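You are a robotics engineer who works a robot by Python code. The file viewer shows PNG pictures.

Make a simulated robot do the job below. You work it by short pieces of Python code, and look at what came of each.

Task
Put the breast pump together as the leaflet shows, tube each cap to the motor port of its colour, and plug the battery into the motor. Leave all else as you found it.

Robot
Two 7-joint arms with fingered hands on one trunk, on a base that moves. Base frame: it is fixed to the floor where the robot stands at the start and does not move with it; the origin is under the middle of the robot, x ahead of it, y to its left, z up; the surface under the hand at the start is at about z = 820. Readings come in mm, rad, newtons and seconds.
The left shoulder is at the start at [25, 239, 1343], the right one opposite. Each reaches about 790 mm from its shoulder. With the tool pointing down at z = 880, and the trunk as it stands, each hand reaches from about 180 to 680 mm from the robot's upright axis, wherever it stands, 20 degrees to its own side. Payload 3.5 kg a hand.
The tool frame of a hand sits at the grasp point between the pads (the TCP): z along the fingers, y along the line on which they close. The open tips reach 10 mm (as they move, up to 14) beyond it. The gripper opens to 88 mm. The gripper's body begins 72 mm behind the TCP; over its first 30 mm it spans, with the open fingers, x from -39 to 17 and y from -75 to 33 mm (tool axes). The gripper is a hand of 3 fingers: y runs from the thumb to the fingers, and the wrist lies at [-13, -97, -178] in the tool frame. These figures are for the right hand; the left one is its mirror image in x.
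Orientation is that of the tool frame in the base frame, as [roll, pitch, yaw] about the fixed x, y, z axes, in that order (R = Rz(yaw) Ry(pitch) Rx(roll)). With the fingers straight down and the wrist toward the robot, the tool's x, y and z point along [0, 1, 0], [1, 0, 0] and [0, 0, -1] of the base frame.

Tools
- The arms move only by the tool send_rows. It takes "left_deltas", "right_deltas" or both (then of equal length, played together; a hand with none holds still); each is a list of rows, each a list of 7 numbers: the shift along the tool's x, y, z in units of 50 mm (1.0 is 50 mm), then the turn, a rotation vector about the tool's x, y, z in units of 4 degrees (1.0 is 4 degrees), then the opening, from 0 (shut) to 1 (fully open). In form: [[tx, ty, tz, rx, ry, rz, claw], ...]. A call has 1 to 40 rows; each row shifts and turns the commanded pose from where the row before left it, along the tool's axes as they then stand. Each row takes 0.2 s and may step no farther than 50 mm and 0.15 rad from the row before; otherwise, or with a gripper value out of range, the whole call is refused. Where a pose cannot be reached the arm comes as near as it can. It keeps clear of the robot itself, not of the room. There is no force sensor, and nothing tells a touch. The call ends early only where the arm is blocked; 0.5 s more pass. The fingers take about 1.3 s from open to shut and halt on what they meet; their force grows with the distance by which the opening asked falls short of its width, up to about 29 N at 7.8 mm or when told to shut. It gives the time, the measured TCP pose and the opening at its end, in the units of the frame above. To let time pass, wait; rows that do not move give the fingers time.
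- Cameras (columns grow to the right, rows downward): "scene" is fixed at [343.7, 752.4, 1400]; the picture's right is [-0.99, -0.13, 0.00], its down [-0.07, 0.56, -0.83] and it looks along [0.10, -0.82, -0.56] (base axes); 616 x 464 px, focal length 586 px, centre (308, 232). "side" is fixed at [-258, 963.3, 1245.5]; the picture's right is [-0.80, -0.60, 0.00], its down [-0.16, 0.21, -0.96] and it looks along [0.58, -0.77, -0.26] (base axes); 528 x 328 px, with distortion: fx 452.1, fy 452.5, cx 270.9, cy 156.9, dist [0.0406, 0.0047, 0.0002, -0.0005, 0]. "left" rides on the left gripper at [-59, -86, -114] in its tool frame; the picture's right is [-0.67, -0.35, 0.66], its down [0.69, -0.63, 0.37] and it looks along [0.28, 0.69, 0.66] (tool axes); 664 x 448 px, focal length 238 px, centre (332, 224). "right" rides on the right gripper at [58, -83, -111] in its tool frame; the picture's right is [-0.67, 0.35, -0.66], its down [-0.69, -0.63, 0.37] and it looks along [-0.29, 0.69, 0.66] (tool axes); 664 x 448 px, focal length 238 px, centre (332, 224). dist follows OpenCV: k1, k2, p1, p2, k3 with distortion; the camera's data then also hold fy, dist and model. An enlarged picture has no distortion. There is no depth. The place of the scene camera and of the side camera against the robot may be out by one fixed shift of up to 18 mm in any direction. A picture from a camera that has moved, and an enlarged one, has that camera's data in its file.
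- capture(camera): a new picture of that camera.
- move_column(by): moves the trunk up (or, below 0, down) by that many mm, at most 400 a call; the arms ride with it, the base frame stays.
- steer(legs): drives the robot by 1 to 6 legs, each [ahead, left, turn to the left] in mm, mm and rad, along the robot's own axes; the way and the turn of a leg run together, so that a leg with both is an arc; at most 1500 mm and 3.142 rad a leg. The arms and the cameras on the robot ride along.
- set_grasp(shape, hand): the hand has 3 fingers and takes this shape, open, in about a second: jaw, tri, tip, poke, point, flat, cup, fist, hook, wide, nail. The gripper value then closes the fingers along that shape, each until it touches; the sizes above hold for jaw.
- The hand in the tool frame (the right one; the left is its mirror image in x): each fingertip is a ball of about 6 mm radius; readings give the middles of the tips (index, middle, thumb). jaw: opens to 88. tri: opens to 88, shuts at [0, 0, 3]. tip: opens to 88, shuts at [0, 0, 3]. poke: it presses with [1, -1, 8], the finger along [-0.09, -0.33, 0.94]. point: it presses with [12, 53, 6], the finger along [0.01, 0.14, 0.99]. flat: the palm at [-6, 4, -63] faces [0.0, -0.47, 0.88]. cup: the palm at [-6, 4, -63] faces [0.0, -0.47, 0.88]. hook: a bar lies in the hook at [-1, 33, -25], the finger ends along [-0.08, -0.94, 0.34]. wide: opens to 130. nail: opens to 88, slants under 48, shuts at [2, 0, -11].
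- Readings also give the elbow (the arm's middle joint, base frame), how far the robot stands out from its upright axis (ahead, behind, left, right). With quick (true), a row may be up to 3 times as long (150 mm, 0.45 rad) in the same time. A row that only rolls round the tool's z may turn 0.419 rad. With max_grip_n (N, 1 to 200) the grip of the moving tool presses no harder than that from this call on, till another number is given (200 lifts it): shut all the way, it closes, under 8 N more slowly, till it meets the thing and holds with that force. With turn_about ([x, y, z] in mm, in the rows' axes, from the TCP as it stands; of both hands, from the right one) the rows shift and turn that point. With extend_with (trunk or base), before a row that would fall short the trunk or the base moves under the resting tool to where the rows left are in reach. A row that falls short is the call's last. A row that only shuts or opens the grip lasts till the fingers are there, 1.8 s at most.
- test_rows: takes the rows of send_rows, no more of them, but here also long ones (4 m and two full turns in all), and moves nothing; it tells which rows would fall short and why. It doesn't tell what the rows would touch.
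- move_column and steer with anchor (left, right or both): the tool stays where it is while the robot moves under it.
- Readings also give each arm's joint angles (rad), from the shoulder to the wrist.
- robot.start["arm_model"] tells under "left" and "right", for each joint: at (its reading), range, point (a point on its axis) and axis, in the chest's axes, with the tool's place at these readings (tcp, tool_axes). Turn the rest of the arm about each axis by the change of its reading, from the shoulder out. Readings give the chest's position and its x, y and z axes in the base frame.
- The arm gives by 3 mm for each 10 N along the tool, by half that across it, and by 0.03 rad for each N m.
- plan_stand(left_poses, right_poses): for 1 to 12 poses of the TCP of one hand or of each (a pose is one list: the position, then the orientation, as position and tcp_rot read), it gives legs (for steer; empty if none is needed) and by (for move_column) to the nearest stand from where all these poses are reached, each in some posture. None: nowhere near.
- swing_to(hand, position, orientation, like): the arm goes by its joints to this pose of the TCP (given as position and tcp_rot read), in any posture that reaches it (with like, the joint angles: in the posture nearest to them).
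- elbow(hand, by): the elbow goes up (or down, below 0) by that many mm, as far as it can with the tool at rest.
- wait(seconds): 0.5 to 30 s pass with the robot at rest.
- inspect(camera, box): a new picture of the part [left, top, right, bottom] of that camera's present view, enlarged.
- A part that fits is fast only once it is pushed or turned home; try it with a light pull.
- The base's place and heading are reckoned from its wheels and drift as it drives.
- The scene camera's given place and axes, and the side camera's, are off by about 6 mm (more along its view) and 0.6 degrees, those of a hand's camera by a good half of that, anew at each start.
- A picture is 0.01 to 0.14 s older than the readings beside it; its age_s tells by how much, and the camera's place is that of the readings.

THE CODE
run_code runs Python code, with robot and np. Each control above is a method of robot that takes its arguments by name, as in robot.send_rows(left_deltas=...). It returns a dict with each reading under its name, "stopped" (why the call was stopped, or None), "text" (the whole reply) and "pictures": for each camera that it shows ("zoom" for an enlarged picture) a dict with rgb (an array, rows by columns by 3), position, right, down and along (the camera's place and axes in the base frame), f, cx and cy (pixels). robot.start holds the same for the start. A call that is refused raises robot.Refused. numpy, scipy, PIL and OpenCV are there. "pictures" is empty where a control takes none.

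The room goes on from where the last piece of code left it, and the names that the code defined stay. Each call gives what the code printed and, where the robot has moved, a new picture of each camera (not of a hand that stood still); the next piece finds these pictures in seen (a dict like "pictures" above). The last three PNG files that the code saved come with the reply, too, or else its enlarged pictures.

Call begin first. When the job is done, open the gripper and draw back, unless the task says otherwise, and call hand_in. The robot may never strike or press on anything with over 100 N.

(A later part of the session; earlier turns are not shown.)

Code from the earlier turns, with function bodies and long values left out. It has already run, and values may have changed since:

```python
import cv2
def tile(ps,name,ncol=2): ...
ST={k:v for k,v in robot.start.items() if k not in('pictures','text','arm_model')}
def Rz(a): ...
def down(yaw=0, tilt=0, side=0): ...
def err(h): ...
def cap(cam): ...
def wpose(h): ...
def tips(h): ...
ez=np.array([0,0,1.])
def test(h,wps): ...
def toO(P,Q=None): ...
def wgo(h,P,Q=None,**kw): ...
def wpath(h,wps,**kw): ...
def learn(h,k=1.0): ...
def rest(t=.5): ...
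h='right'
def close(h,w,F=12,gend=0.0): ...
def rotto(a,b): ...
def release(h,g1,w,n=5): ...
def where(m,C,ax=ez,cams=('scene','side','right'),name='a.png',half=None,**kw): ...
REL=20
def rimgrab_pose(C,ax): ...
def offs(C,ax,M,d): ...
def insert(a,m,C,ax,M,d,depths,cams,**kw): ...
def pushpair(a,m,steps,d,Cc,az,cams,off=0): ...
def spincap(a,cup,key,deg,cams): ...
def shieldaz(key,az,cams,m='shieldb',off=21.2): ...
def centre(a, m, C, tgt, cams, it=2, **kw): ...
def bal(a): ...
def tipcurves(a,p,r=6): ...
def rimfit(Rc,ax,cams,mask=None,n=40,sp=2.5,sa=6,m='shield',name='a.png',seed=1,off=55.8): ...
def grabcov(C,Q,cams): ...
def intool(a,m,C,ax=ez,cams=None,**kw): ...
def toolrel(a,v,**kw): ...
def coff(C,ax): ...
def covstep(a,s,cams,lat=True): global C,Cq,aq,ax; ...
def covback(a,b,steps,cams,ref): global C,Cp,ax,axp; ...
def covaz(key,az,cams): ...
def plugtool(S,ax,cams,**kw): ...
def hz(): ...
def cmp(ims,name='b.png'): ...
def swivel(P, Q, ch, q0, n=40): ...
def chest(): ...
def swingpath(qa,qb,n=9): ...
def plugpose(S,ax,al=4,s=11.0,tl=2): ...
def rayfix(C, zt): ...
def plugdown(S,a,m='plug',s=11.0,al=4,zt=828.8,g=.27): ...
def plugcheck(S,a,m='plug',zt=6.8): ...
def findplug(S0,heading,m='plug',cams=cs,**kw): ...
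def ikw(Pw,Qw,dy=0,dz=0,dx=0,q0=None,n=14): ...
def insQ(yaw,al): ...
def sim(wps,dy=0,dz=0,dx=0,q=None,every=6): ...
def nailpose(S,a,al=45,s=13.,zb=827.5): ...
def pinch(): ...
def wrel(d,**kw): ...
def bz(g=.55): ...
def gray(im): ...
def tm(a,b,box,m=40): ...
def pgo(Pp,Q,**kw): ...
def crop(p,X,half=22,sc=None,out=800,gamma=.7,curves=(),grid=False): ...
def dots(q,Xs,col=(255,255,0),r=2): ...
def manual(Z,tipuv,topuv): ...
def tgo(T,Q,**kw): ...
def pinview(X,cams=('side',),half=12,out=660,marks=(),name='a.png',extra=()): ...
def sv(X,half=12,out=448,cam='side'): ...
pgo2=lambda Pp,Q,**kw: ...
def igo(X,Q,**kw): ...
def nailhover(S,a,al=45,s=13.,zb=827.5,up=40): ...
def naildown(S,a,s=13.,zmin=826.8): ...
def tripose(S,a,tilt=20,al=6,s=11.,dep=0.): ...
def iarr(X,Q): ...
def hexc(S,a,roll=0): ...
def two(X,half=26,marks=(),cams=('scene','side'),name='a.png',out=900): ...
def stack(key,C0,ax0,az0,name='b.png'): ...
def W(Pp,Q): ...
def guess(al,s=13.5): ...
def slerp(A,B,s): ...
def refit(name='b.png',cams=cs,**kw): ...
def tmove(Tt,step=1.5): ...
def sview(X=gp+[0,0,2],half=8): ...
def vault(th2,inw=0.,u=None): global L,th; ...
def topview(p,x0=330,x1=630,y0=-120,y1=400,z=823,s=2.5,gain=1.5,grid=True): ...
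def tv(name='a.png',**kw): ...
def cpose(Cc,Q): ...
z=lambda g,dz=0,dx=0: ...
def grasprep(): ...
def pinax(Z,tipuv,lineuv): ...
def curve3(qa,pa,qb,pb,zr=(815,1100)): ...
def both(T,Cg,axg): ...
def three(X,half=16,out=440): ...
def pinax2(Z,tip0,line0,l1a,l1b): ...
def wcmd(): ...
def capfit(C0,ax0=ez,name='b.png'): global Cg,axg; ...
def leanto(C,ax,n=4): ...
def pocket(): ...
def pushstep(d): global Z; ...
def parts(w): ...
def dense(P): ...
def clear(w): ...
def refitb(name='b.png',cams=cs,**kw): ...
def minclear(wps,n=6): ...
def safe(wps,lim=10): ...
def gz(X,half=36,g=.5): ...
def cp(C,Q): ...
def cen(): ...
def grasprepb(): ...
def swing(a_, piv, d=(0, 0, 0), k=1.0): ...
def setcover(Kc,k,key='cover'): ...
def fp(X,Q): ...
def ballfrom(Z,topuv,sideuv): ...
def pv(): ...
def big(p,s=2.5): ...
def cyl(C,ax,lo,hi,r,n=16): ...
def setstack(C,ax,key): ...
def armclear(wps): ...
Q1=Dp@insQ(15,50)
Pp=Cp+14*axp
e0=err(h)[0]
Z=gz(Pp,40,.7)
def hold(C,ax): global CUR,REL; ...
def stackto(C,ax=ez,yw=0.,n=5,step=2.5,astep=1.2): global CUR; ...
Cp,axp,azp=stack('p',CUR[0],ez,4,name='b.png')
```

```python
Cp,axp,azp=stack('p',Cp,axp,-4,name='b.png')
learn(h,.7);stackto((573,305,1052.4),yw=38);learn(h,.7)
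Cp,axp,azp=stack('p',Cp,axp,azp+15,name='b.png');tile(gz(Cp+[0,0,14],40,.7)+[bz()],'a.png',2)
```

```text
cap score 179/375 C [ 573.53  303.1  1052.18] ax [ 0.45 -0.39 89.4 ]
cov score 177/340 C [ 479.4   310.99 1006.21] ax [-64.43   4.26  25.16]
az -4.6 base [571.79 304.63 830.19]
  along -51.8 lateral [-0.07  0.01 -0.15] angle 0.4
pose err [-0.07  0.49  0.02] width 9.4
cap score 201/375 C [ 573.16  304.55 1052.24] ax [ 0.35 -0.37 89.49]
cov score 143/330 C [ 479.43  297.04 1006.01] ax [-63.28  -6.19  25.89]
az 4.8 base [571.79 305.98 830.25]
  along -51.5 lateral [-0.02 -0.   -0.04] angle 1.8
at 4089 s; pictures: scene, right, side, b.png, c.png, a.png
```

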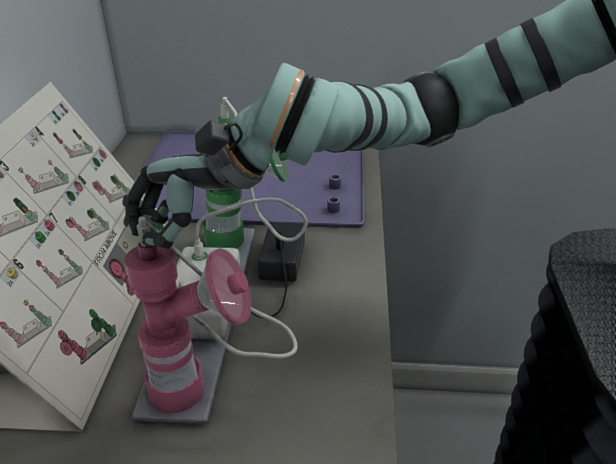

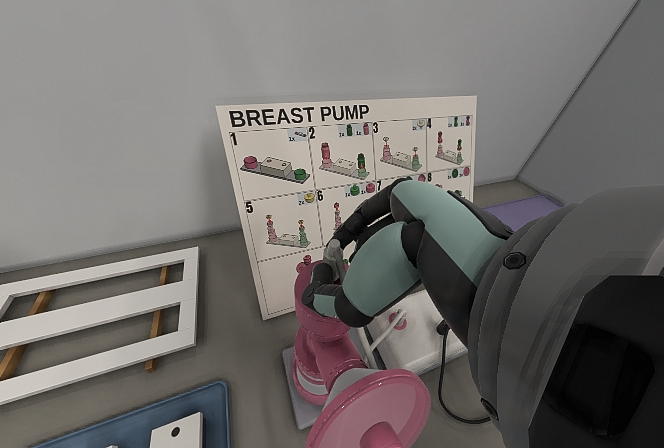

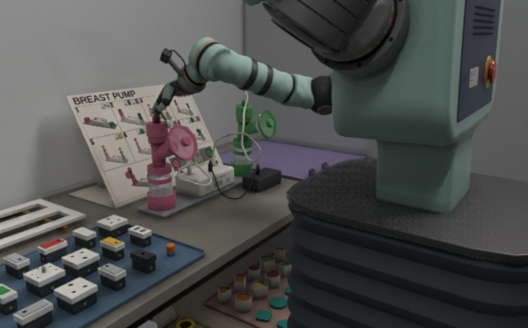

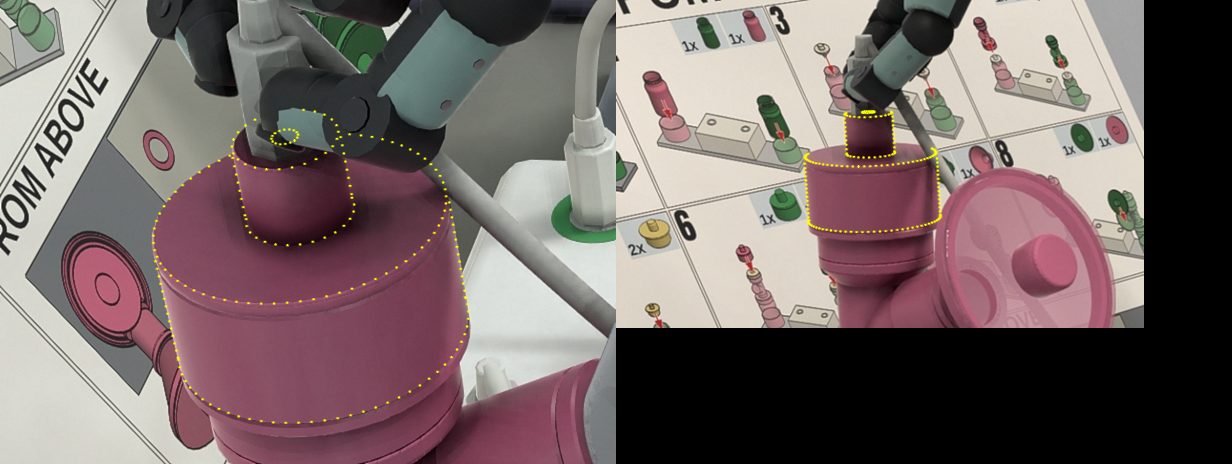

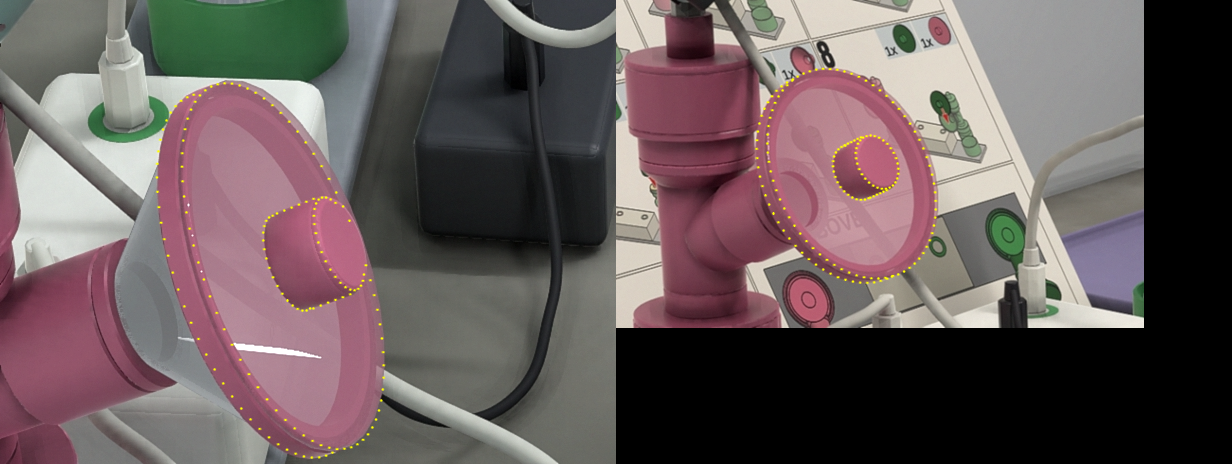

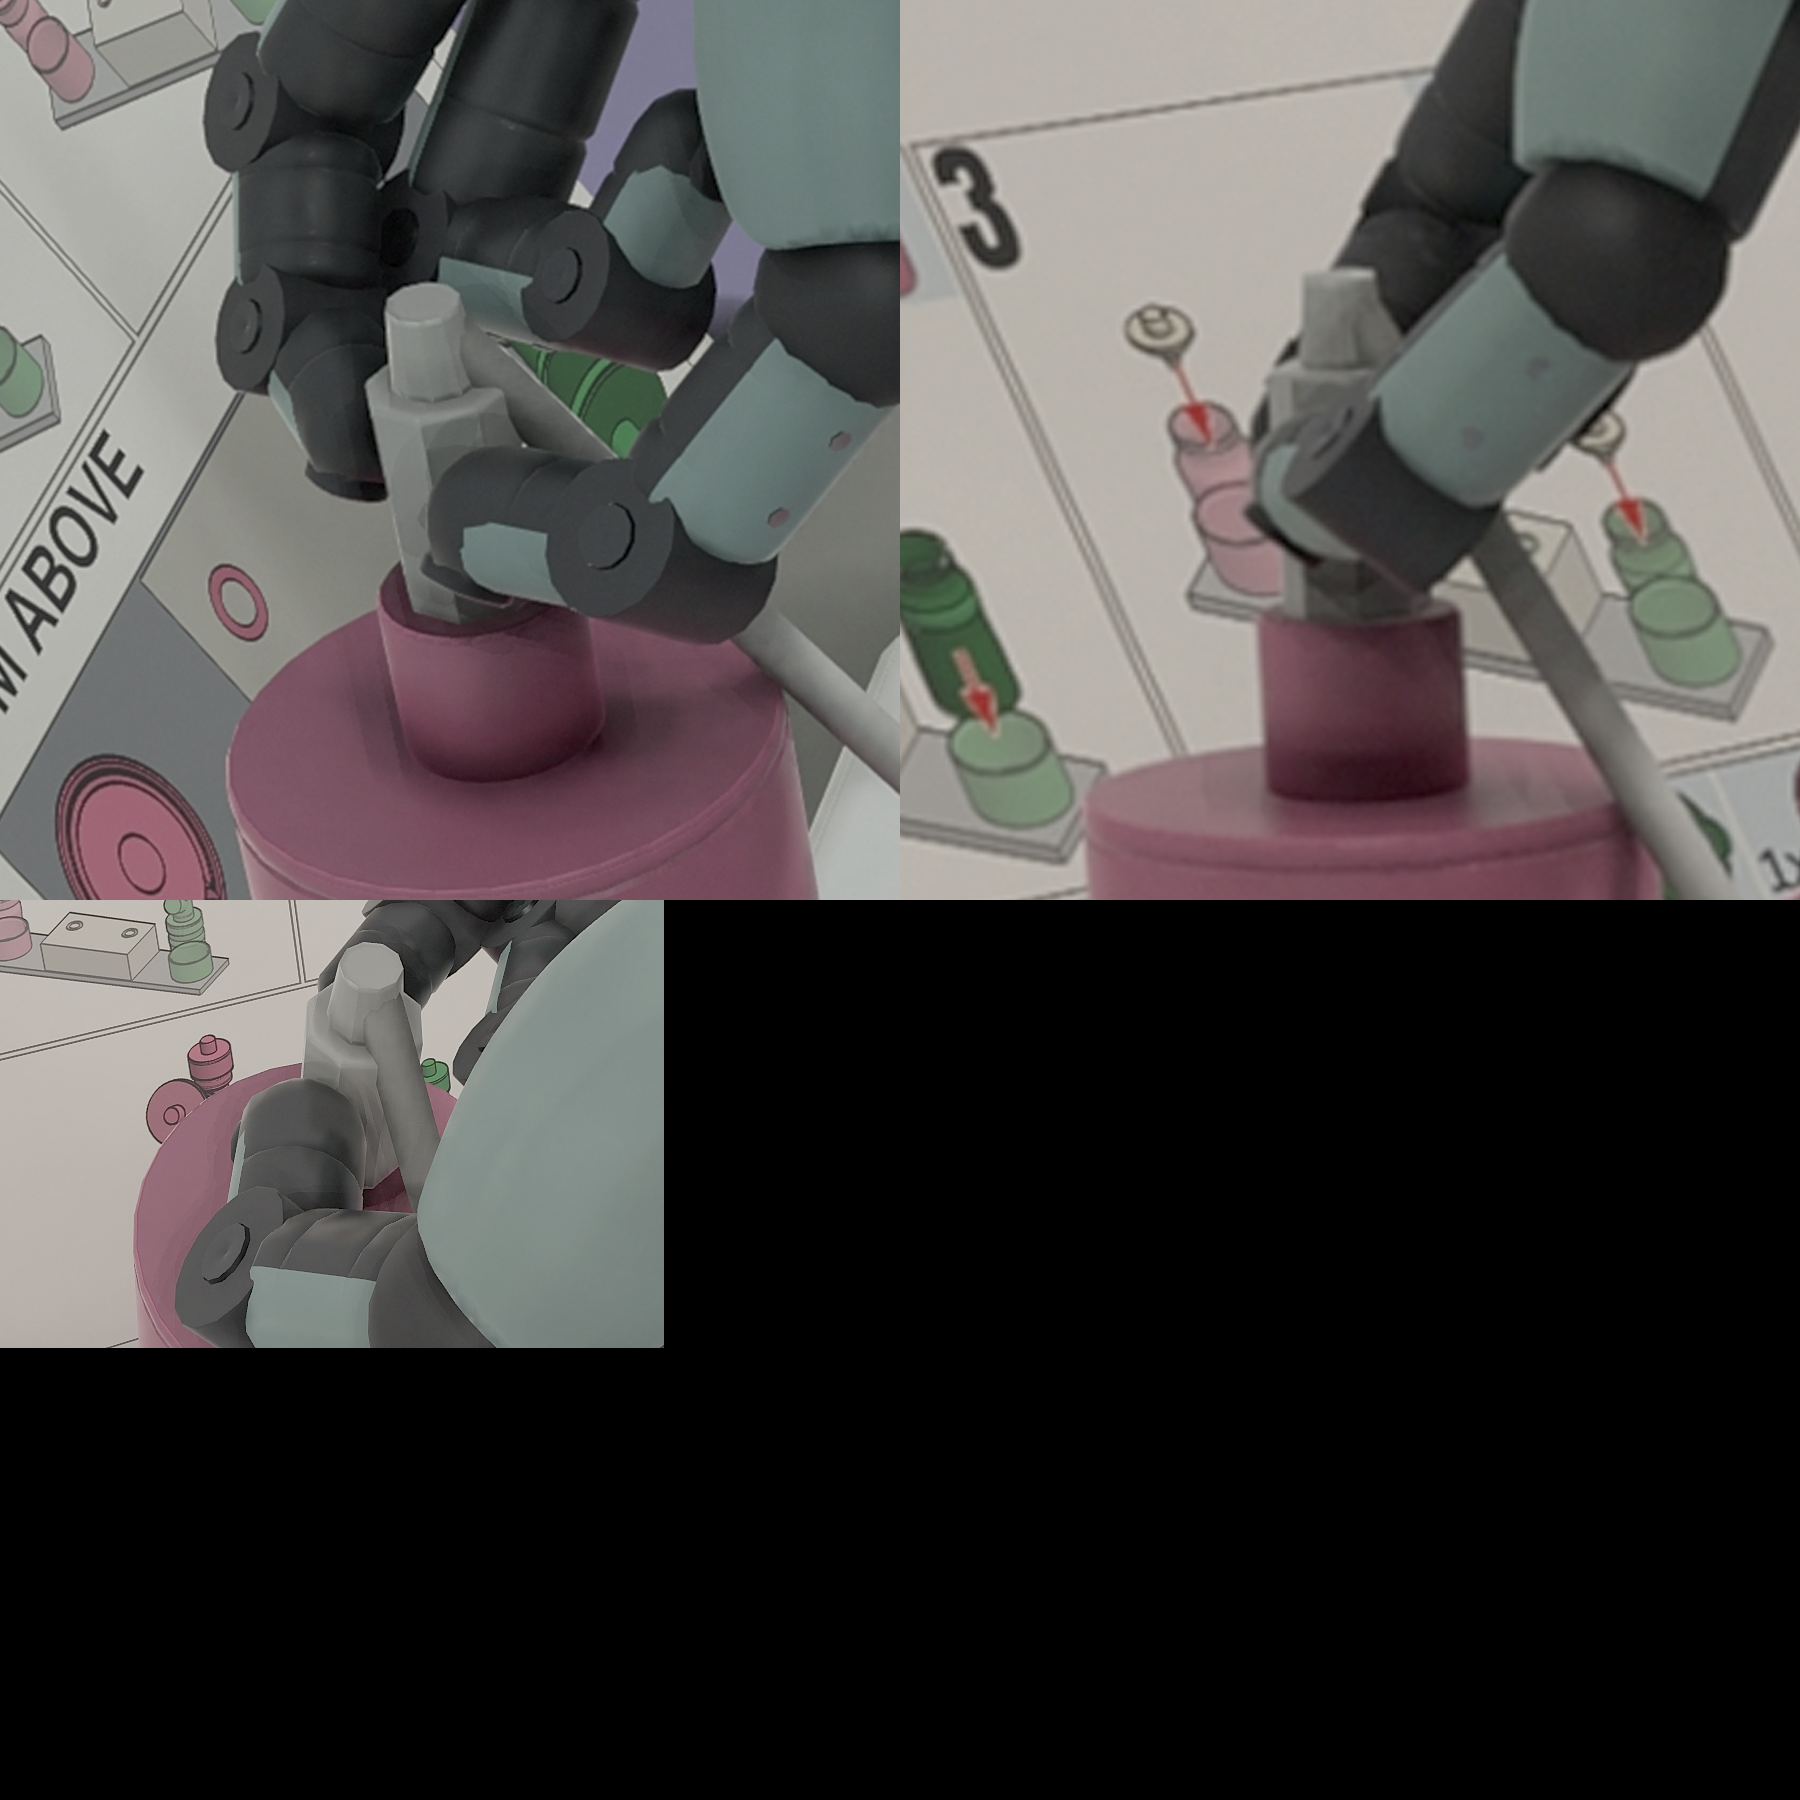

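```python
release(h,.3,10,n=8);rest(1)
Cp,axp,azp=stack('p',Cp,axp,azp,name='b.png')
p,R_=wpose(h);wgo(h,p-40*R_[:,2],R_,step=5,quiet=True);rest(10)
Cp,axp,azp=stack('p',Cp,axp,azp,name='b.png');tile(gz(Cp+[0,0,10],36,.7)+gz(np.array([520,280,970.]),130,.7),'a.png',2)
```

```text
right open 25.4
cap score 56/354 C [ 572.    302.57 1047.35] ax [ 5.4  -1.16 84.48]
cov score 43/331 C [ 470.78  295.83 1011.2 ] ax [-56.29  -7.31  32.7 ]
az 4.4 base [551.11 307.08 826.38]
  along -55.7 lateral [-0.18 -0.01 -0.38] angle 3.8
cap score 53/354 C [ 570.07  304.19 1048.01] ax [10.02  4.19 79.12]
cov score 40/340 C [ 473.4   295.97 1021.  ] ax [-53.55  -3.82  36.19]
az 3.5 base [531.42 287.97 830.  ]
  along -49.9 lateral [1.62 0.1  3.48] angle 2.9
at 4105 s; pictures: scene, right, side, b.png, c.png, a.png
```

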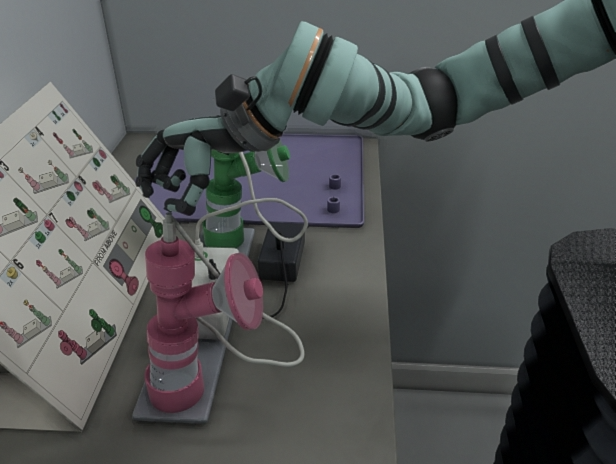

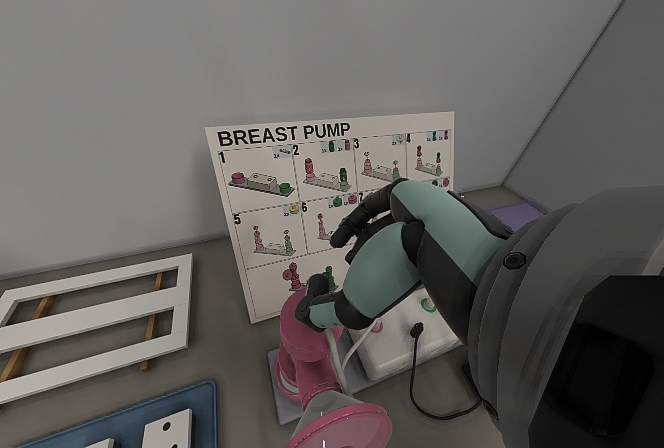

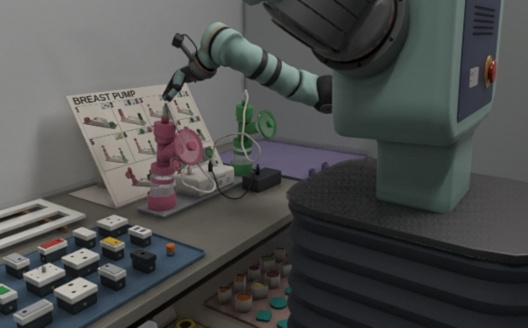

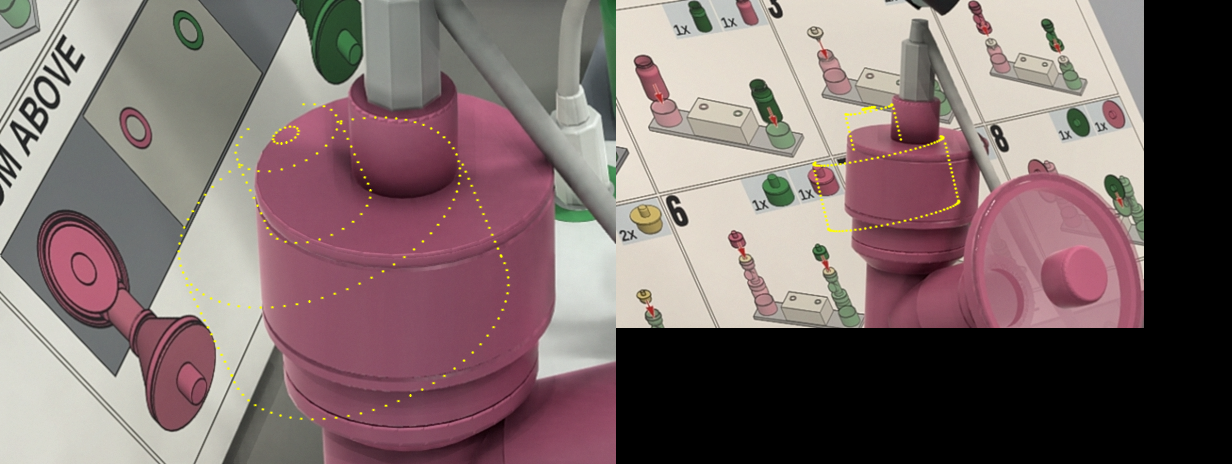

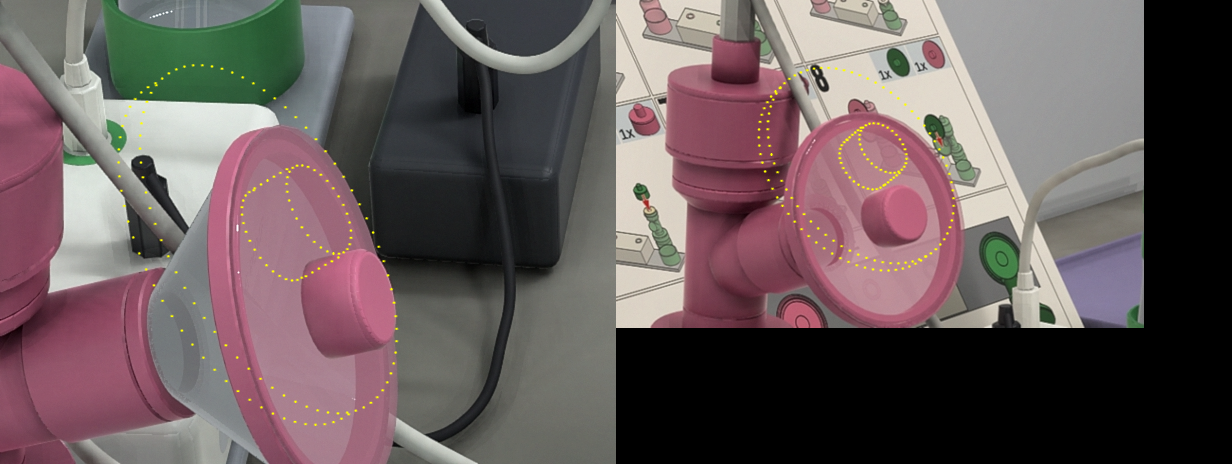

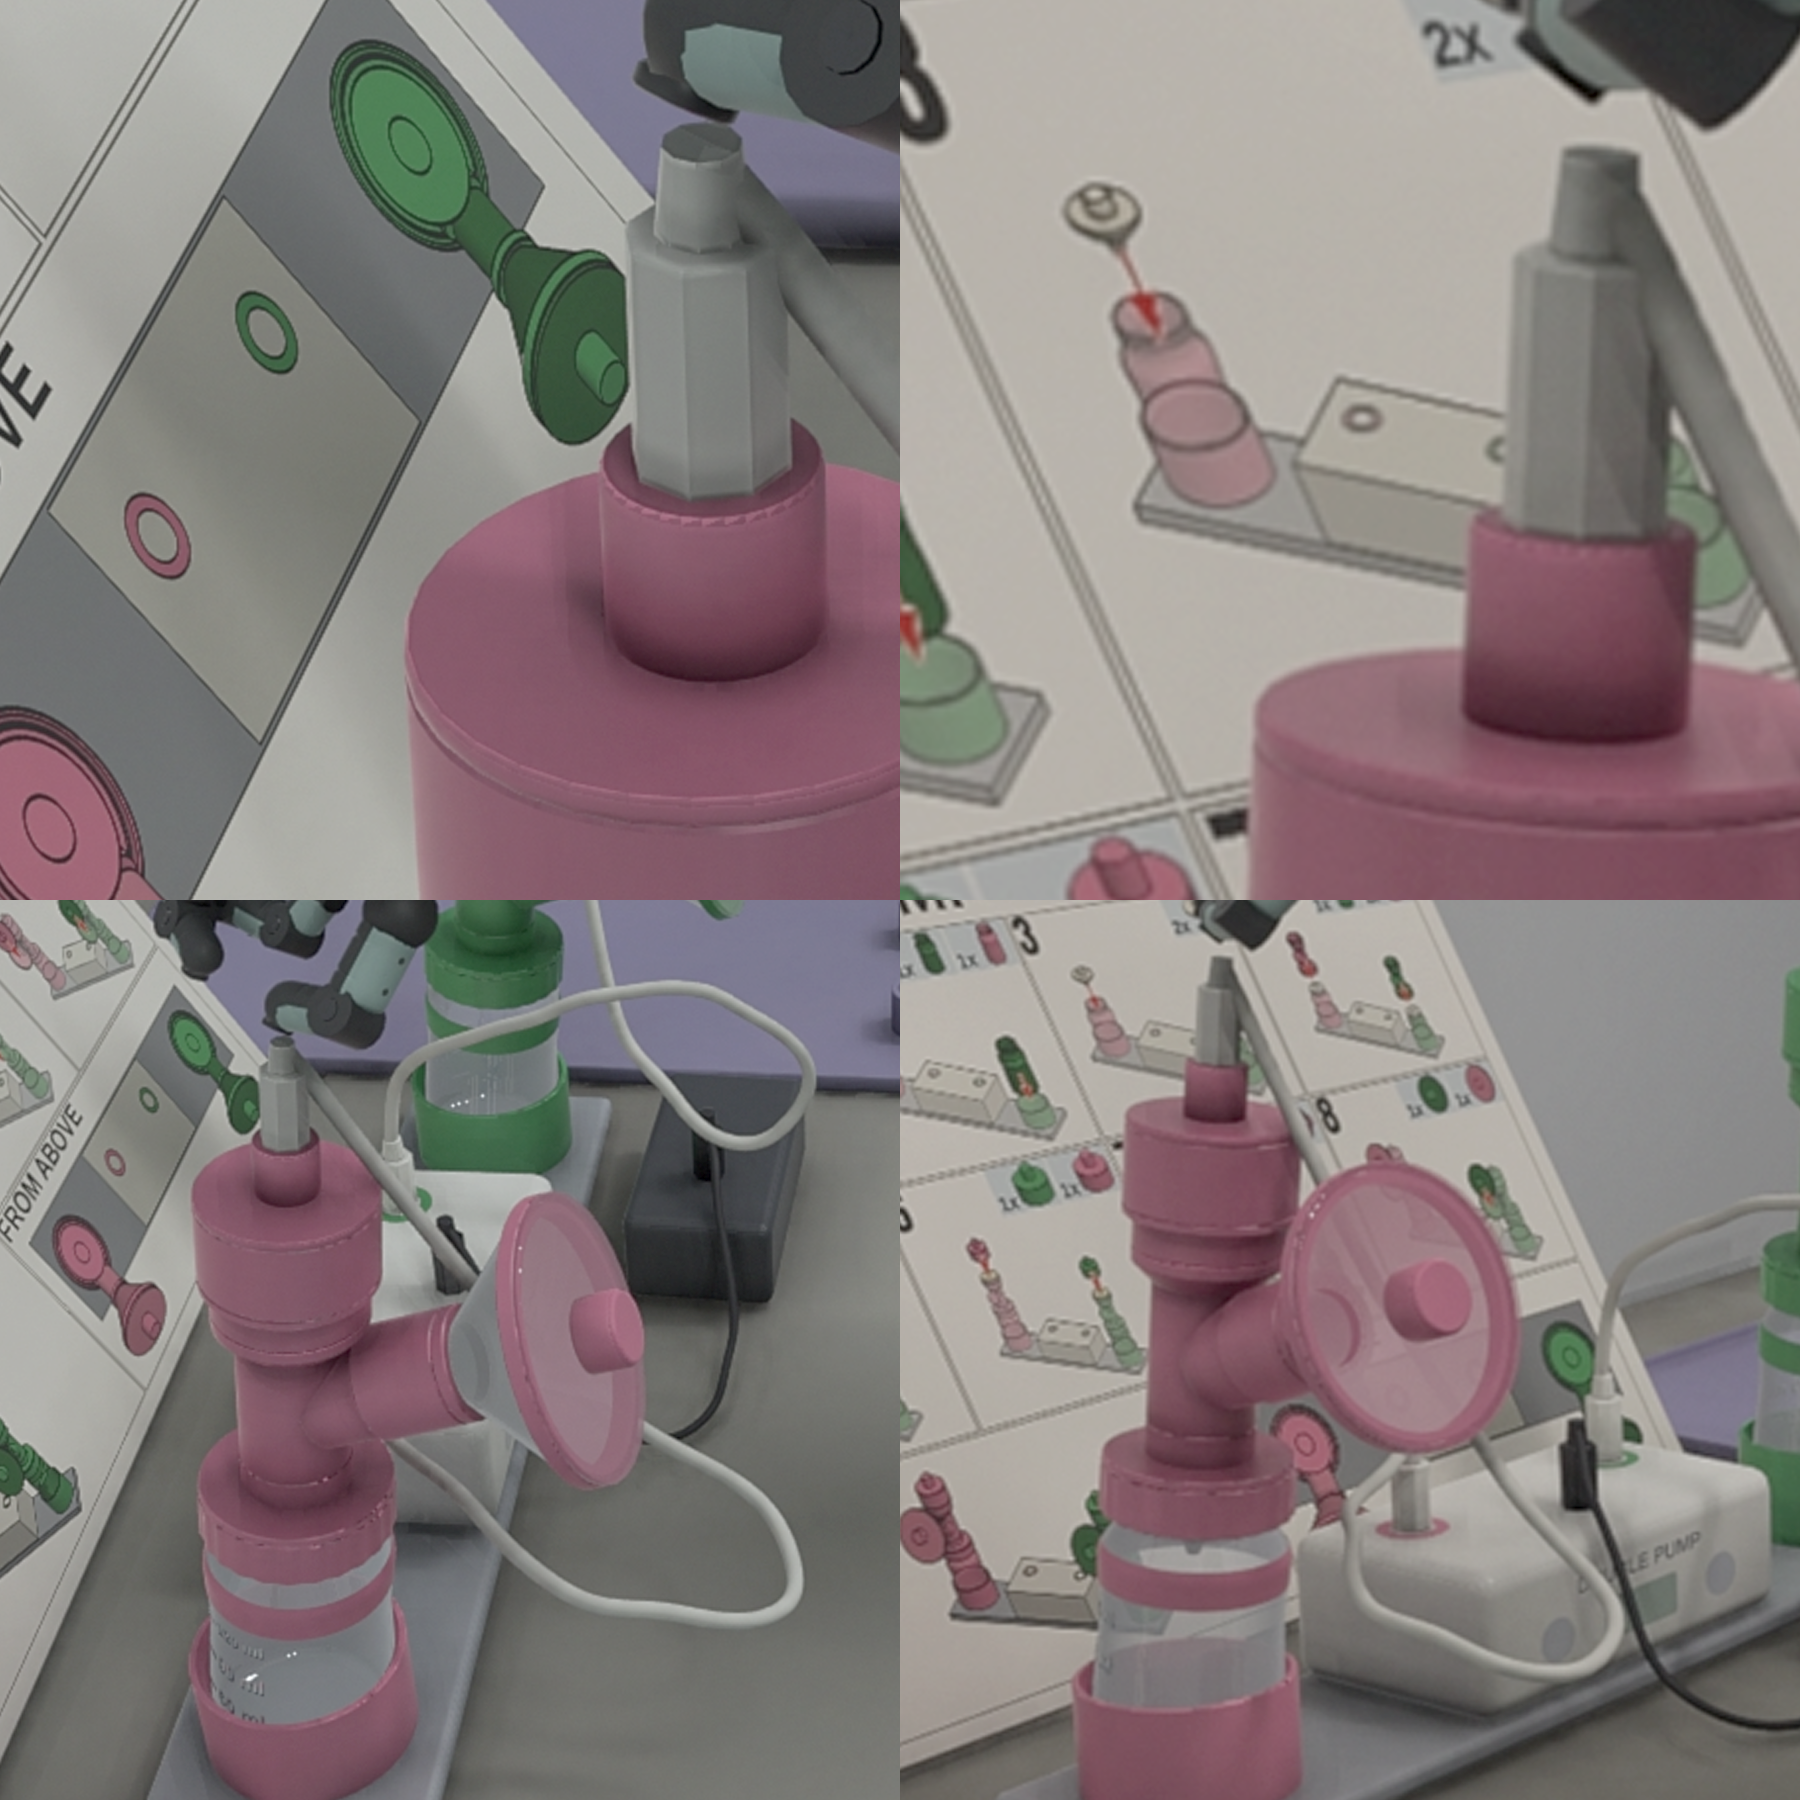

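```python
Cp,axp,azp=stack('p',np.array([550,299,1053.]),np.array([-.11,-.02,1]),3,name='b.png')
rest(5)
Cp,axp,azp=stack('p',Cp,axp,azp,name='b.png')
Z=gz(np.array([510,265,960.]),140,.7);tile(Z,'a.png',2)
```

```text
cap score 192/375 C [ 551.72  295.89 1053.29] ax [-5.86 -2.5  83.62]
cov score 182/328 C [462.99 296.16 997.83] ax [-70.4   -1.67  19.52]
az 1.2 base [574.41 305.55 832.67]
  along -52.0 lateral [0.22 0.   0.46] angle 0.6
cap score 194/375 C [ 551.71  295.99 1053.3 ] ax [-5.91 -2.32 83.65]
cov score 180/328 C [463.   296.17 997.8 ] ax [-70.4   -1.68  19.52]
az 1.1 base [574.57 304.99 832.66]
  along -52.0 lateral [0.23 0.   0.49] angle 0.6
at 4110 s; pictures: scene, side, b.png, c.png, a.png
```

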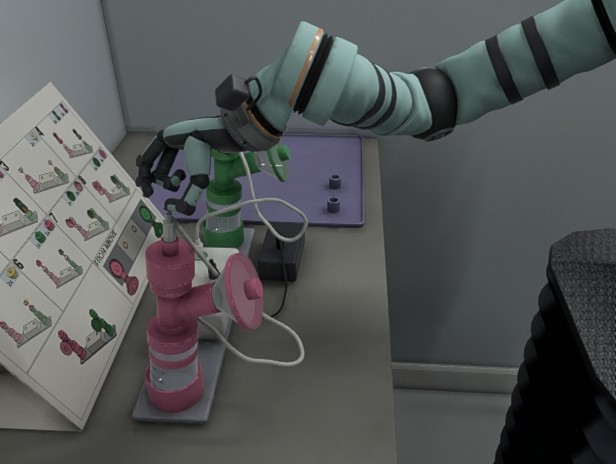

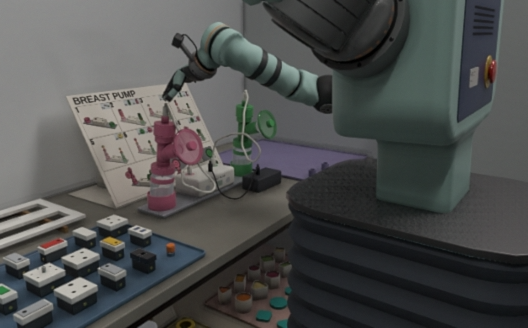

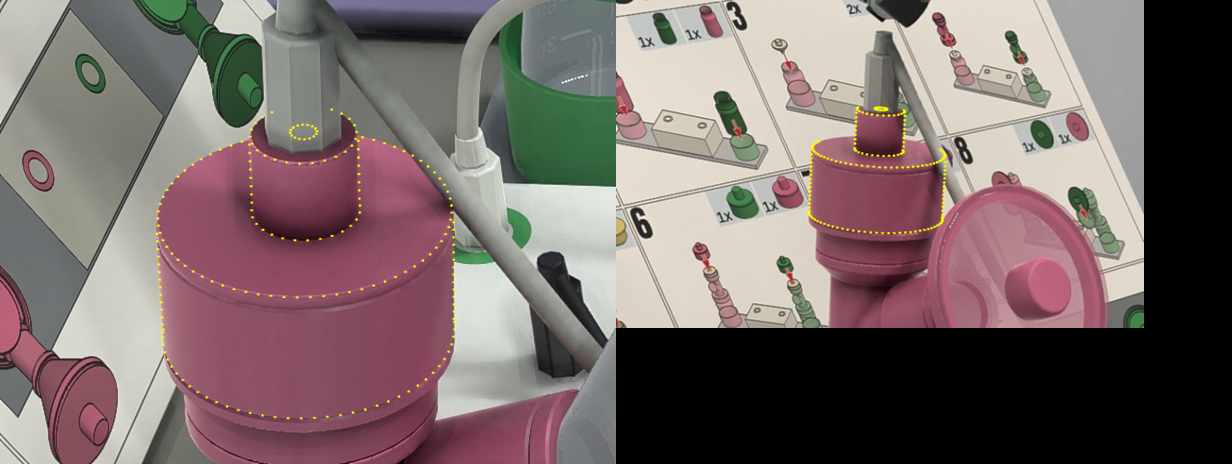

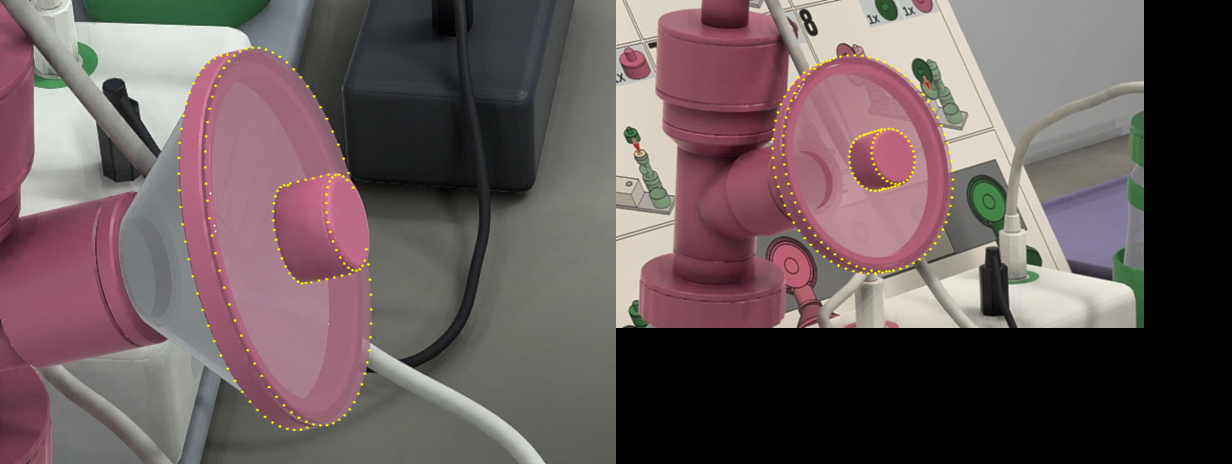

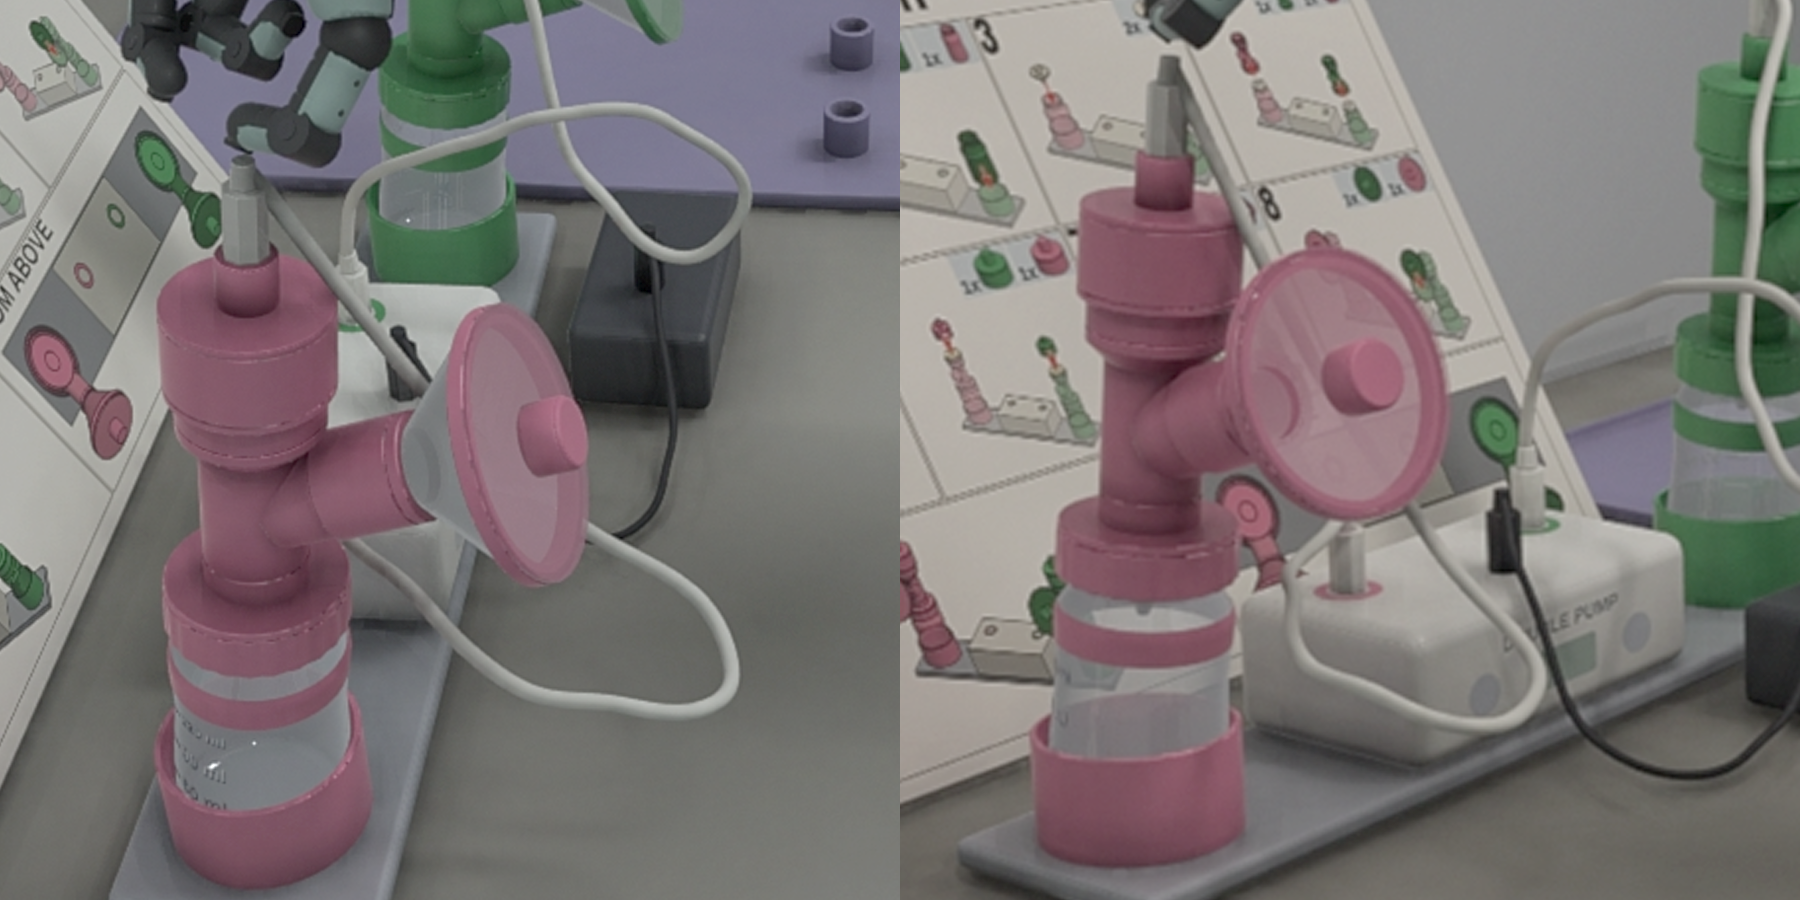

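```python
setstack(Cp,axp,'pst');setcover(np.array([463,296.2,997.8])-8*np.array([-.94,-.03,.33]),[-.94,-.03,.33],'pcover')
p,R_=wpose(h);Qo=down(10,45,0)
w_=[(p+[-30,-25,40],R_),(np.array([440,200,1120.]),slerp(R_,Qo,.6)),(np.array([400,190,1060.]),Qo)]
print(safe(w_,10));wpath(h,w_,step=12,astep=3.5,quiet=True);rest();learn(h)
X=np.array([510,265,965.]);Z=gz(X,140,.7);pr=cap('right')
def grid(q,s=100):
    im=q['rgb'].copy()
    for k in range(0,im.shape[1],s): cv2.line(im,(k,0),(k,im.shape[0]),(0,255,255),1);cv2.putText(im,str(k),(k+2,12),0,.45,(0,255,255),1)
    for k in range(0,im.shape[0],s): cv2.line(im,(0,k),(im.shape[1],k),(0,255,255),1);cv2.putText(im,str(k),(2,k-2),0,.45,(0,255,255),1)
    return im
zr=crop(pr,X,150,out=900,gamma=.7)
tile([grid(q) for q in Z+[zr]],'a.png',2)
```

```text
(38, 'pst', 'thumb', array([ 557.,  286., 1094.])) every row is in reach
True
at 4116 s; pictures: scene, right, side, a.png
```

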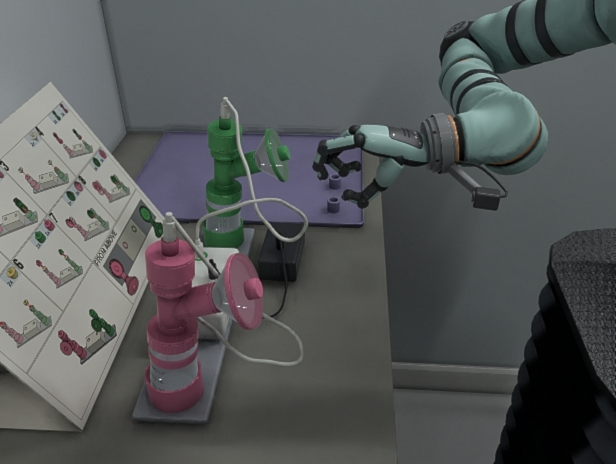

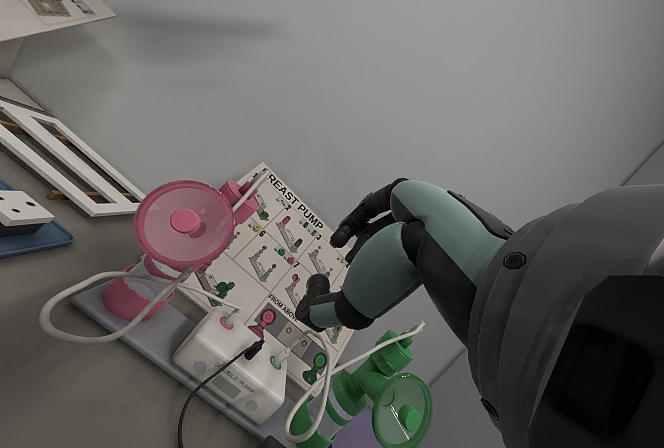

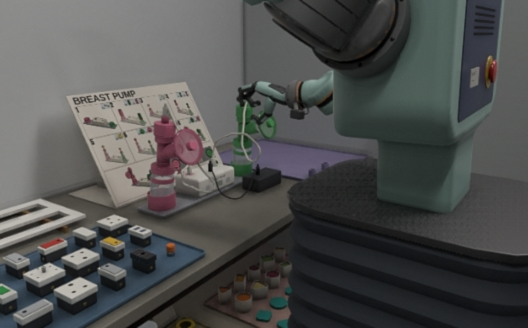

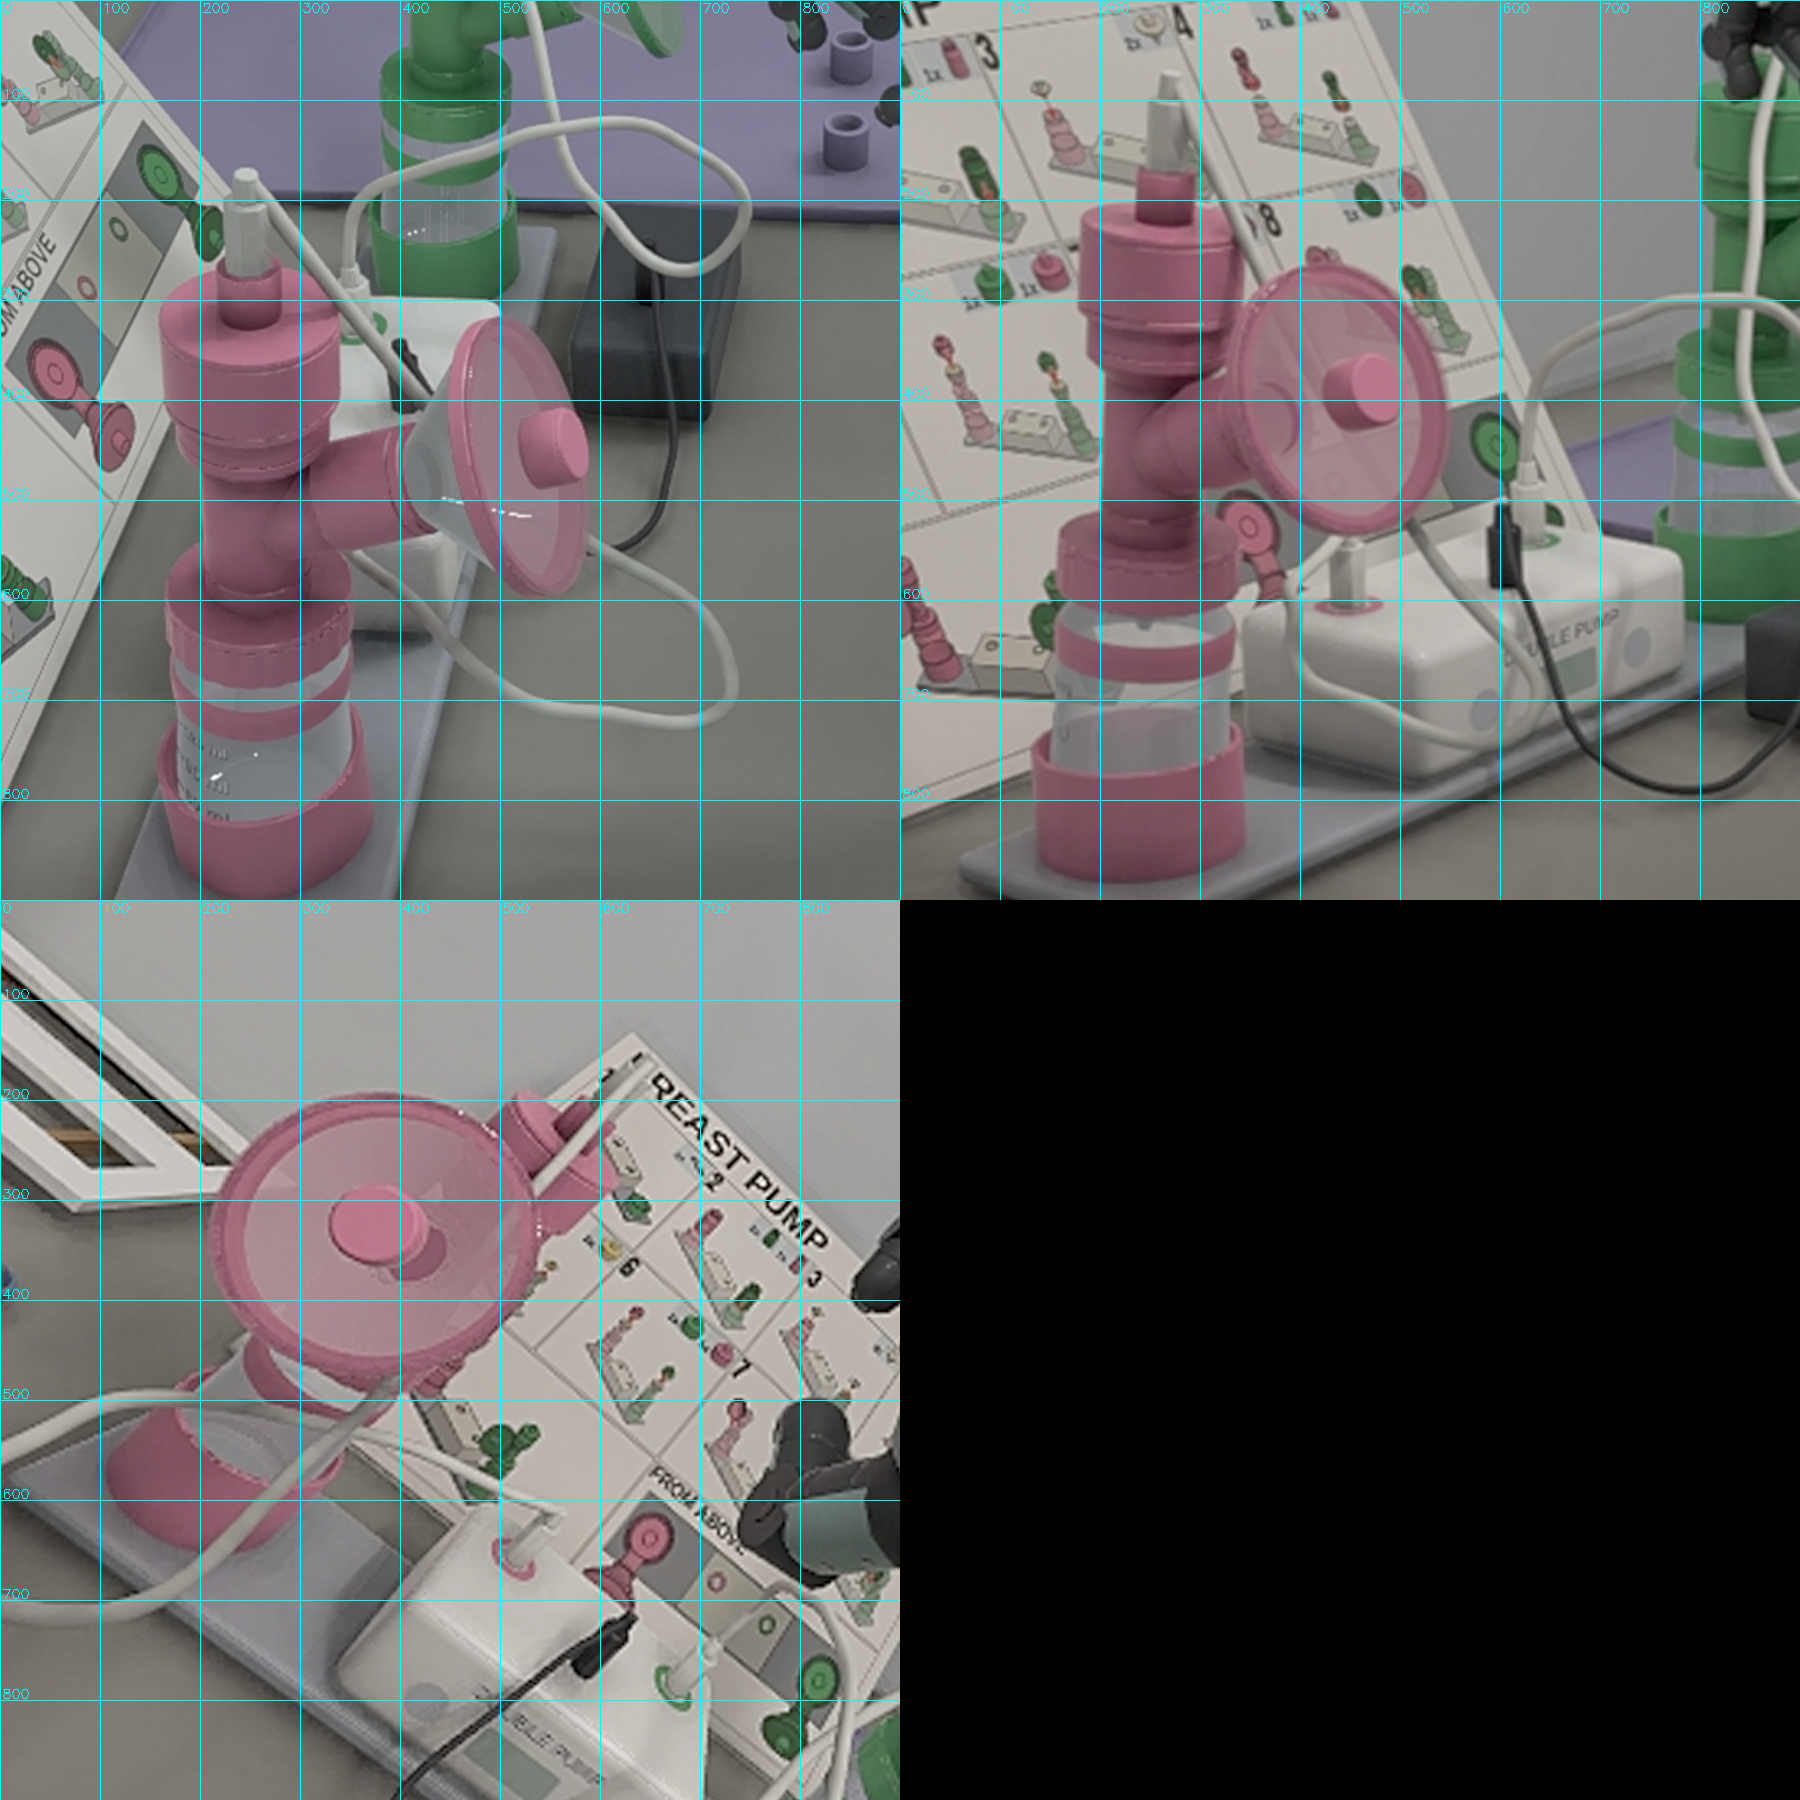

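```python
pa=[(255,188),(300,245),(350,305),(400,365),(430,397)]
pb=[(278,82),(310,160),(345,240),(362,285),(420,400),(470,480),(510,522)]
U=curve3(Z[0],pa,Z[1],pb)
pa=[(592,540),(640,567),(690,600),(720,645),(732,685)]
pb=[(480,490),(510,522),(545,572),(590,622),(625,665),(636,695),(625,725)]
V=curve3(Z[0],pa,Z[1],pb)
pa=[(715,712),(680,722),(620,713),(560,709),(510,692),(450,645),(400,595),(355,555)]
pb=[(625,725),(590,745),(550,743),(500,722),(450,700),(410,683),(393,660),(390,610),(402,577),(430,550)]
Wc=curve3(Z[0],pa,Z[1],pb)
Cg,axg=capfit(np.array([572,-10,1053.]),np.array([-.1,.02,1]))
```

```text
[ 547.9  291.8 1076.5] 0.5
[ 537.4  292.2 1058.8] 0.6
[ 525.5  292.  1039. ] 0.4
[ 512.3  294.4 1020.8] 0.6
[ 504.4  294.6 1010. ] 0.4
[464.1 275.9 942.5] 0.1
[445.7 293.1 949.2] 0.3
[433.4 278.1 922.8] 0.0
[424.6 275.4 901.5] 0.2
[419.  288.6 897.8] 14.3
[422.7 299.8 897. ] 0.3
[432.5 307.6 899.5] 0.2
[440.8 352.5 950. ] 0.3
[462.9 333.9 929. ] 0.1
[483.2 315.2 914. ] 0.1
[515.6 270.7 885.5] 0.3
[548.  224.  859.8] 0.3
[550.  255.  907.2] 0.3
cap score 173/378 C [ 570.92   -8.97 1053.2 ] ax [-6.59  1.99 83.12]
base [596.39 -16.67 832.8 ]
at 4116 s; pictures: b.png
```

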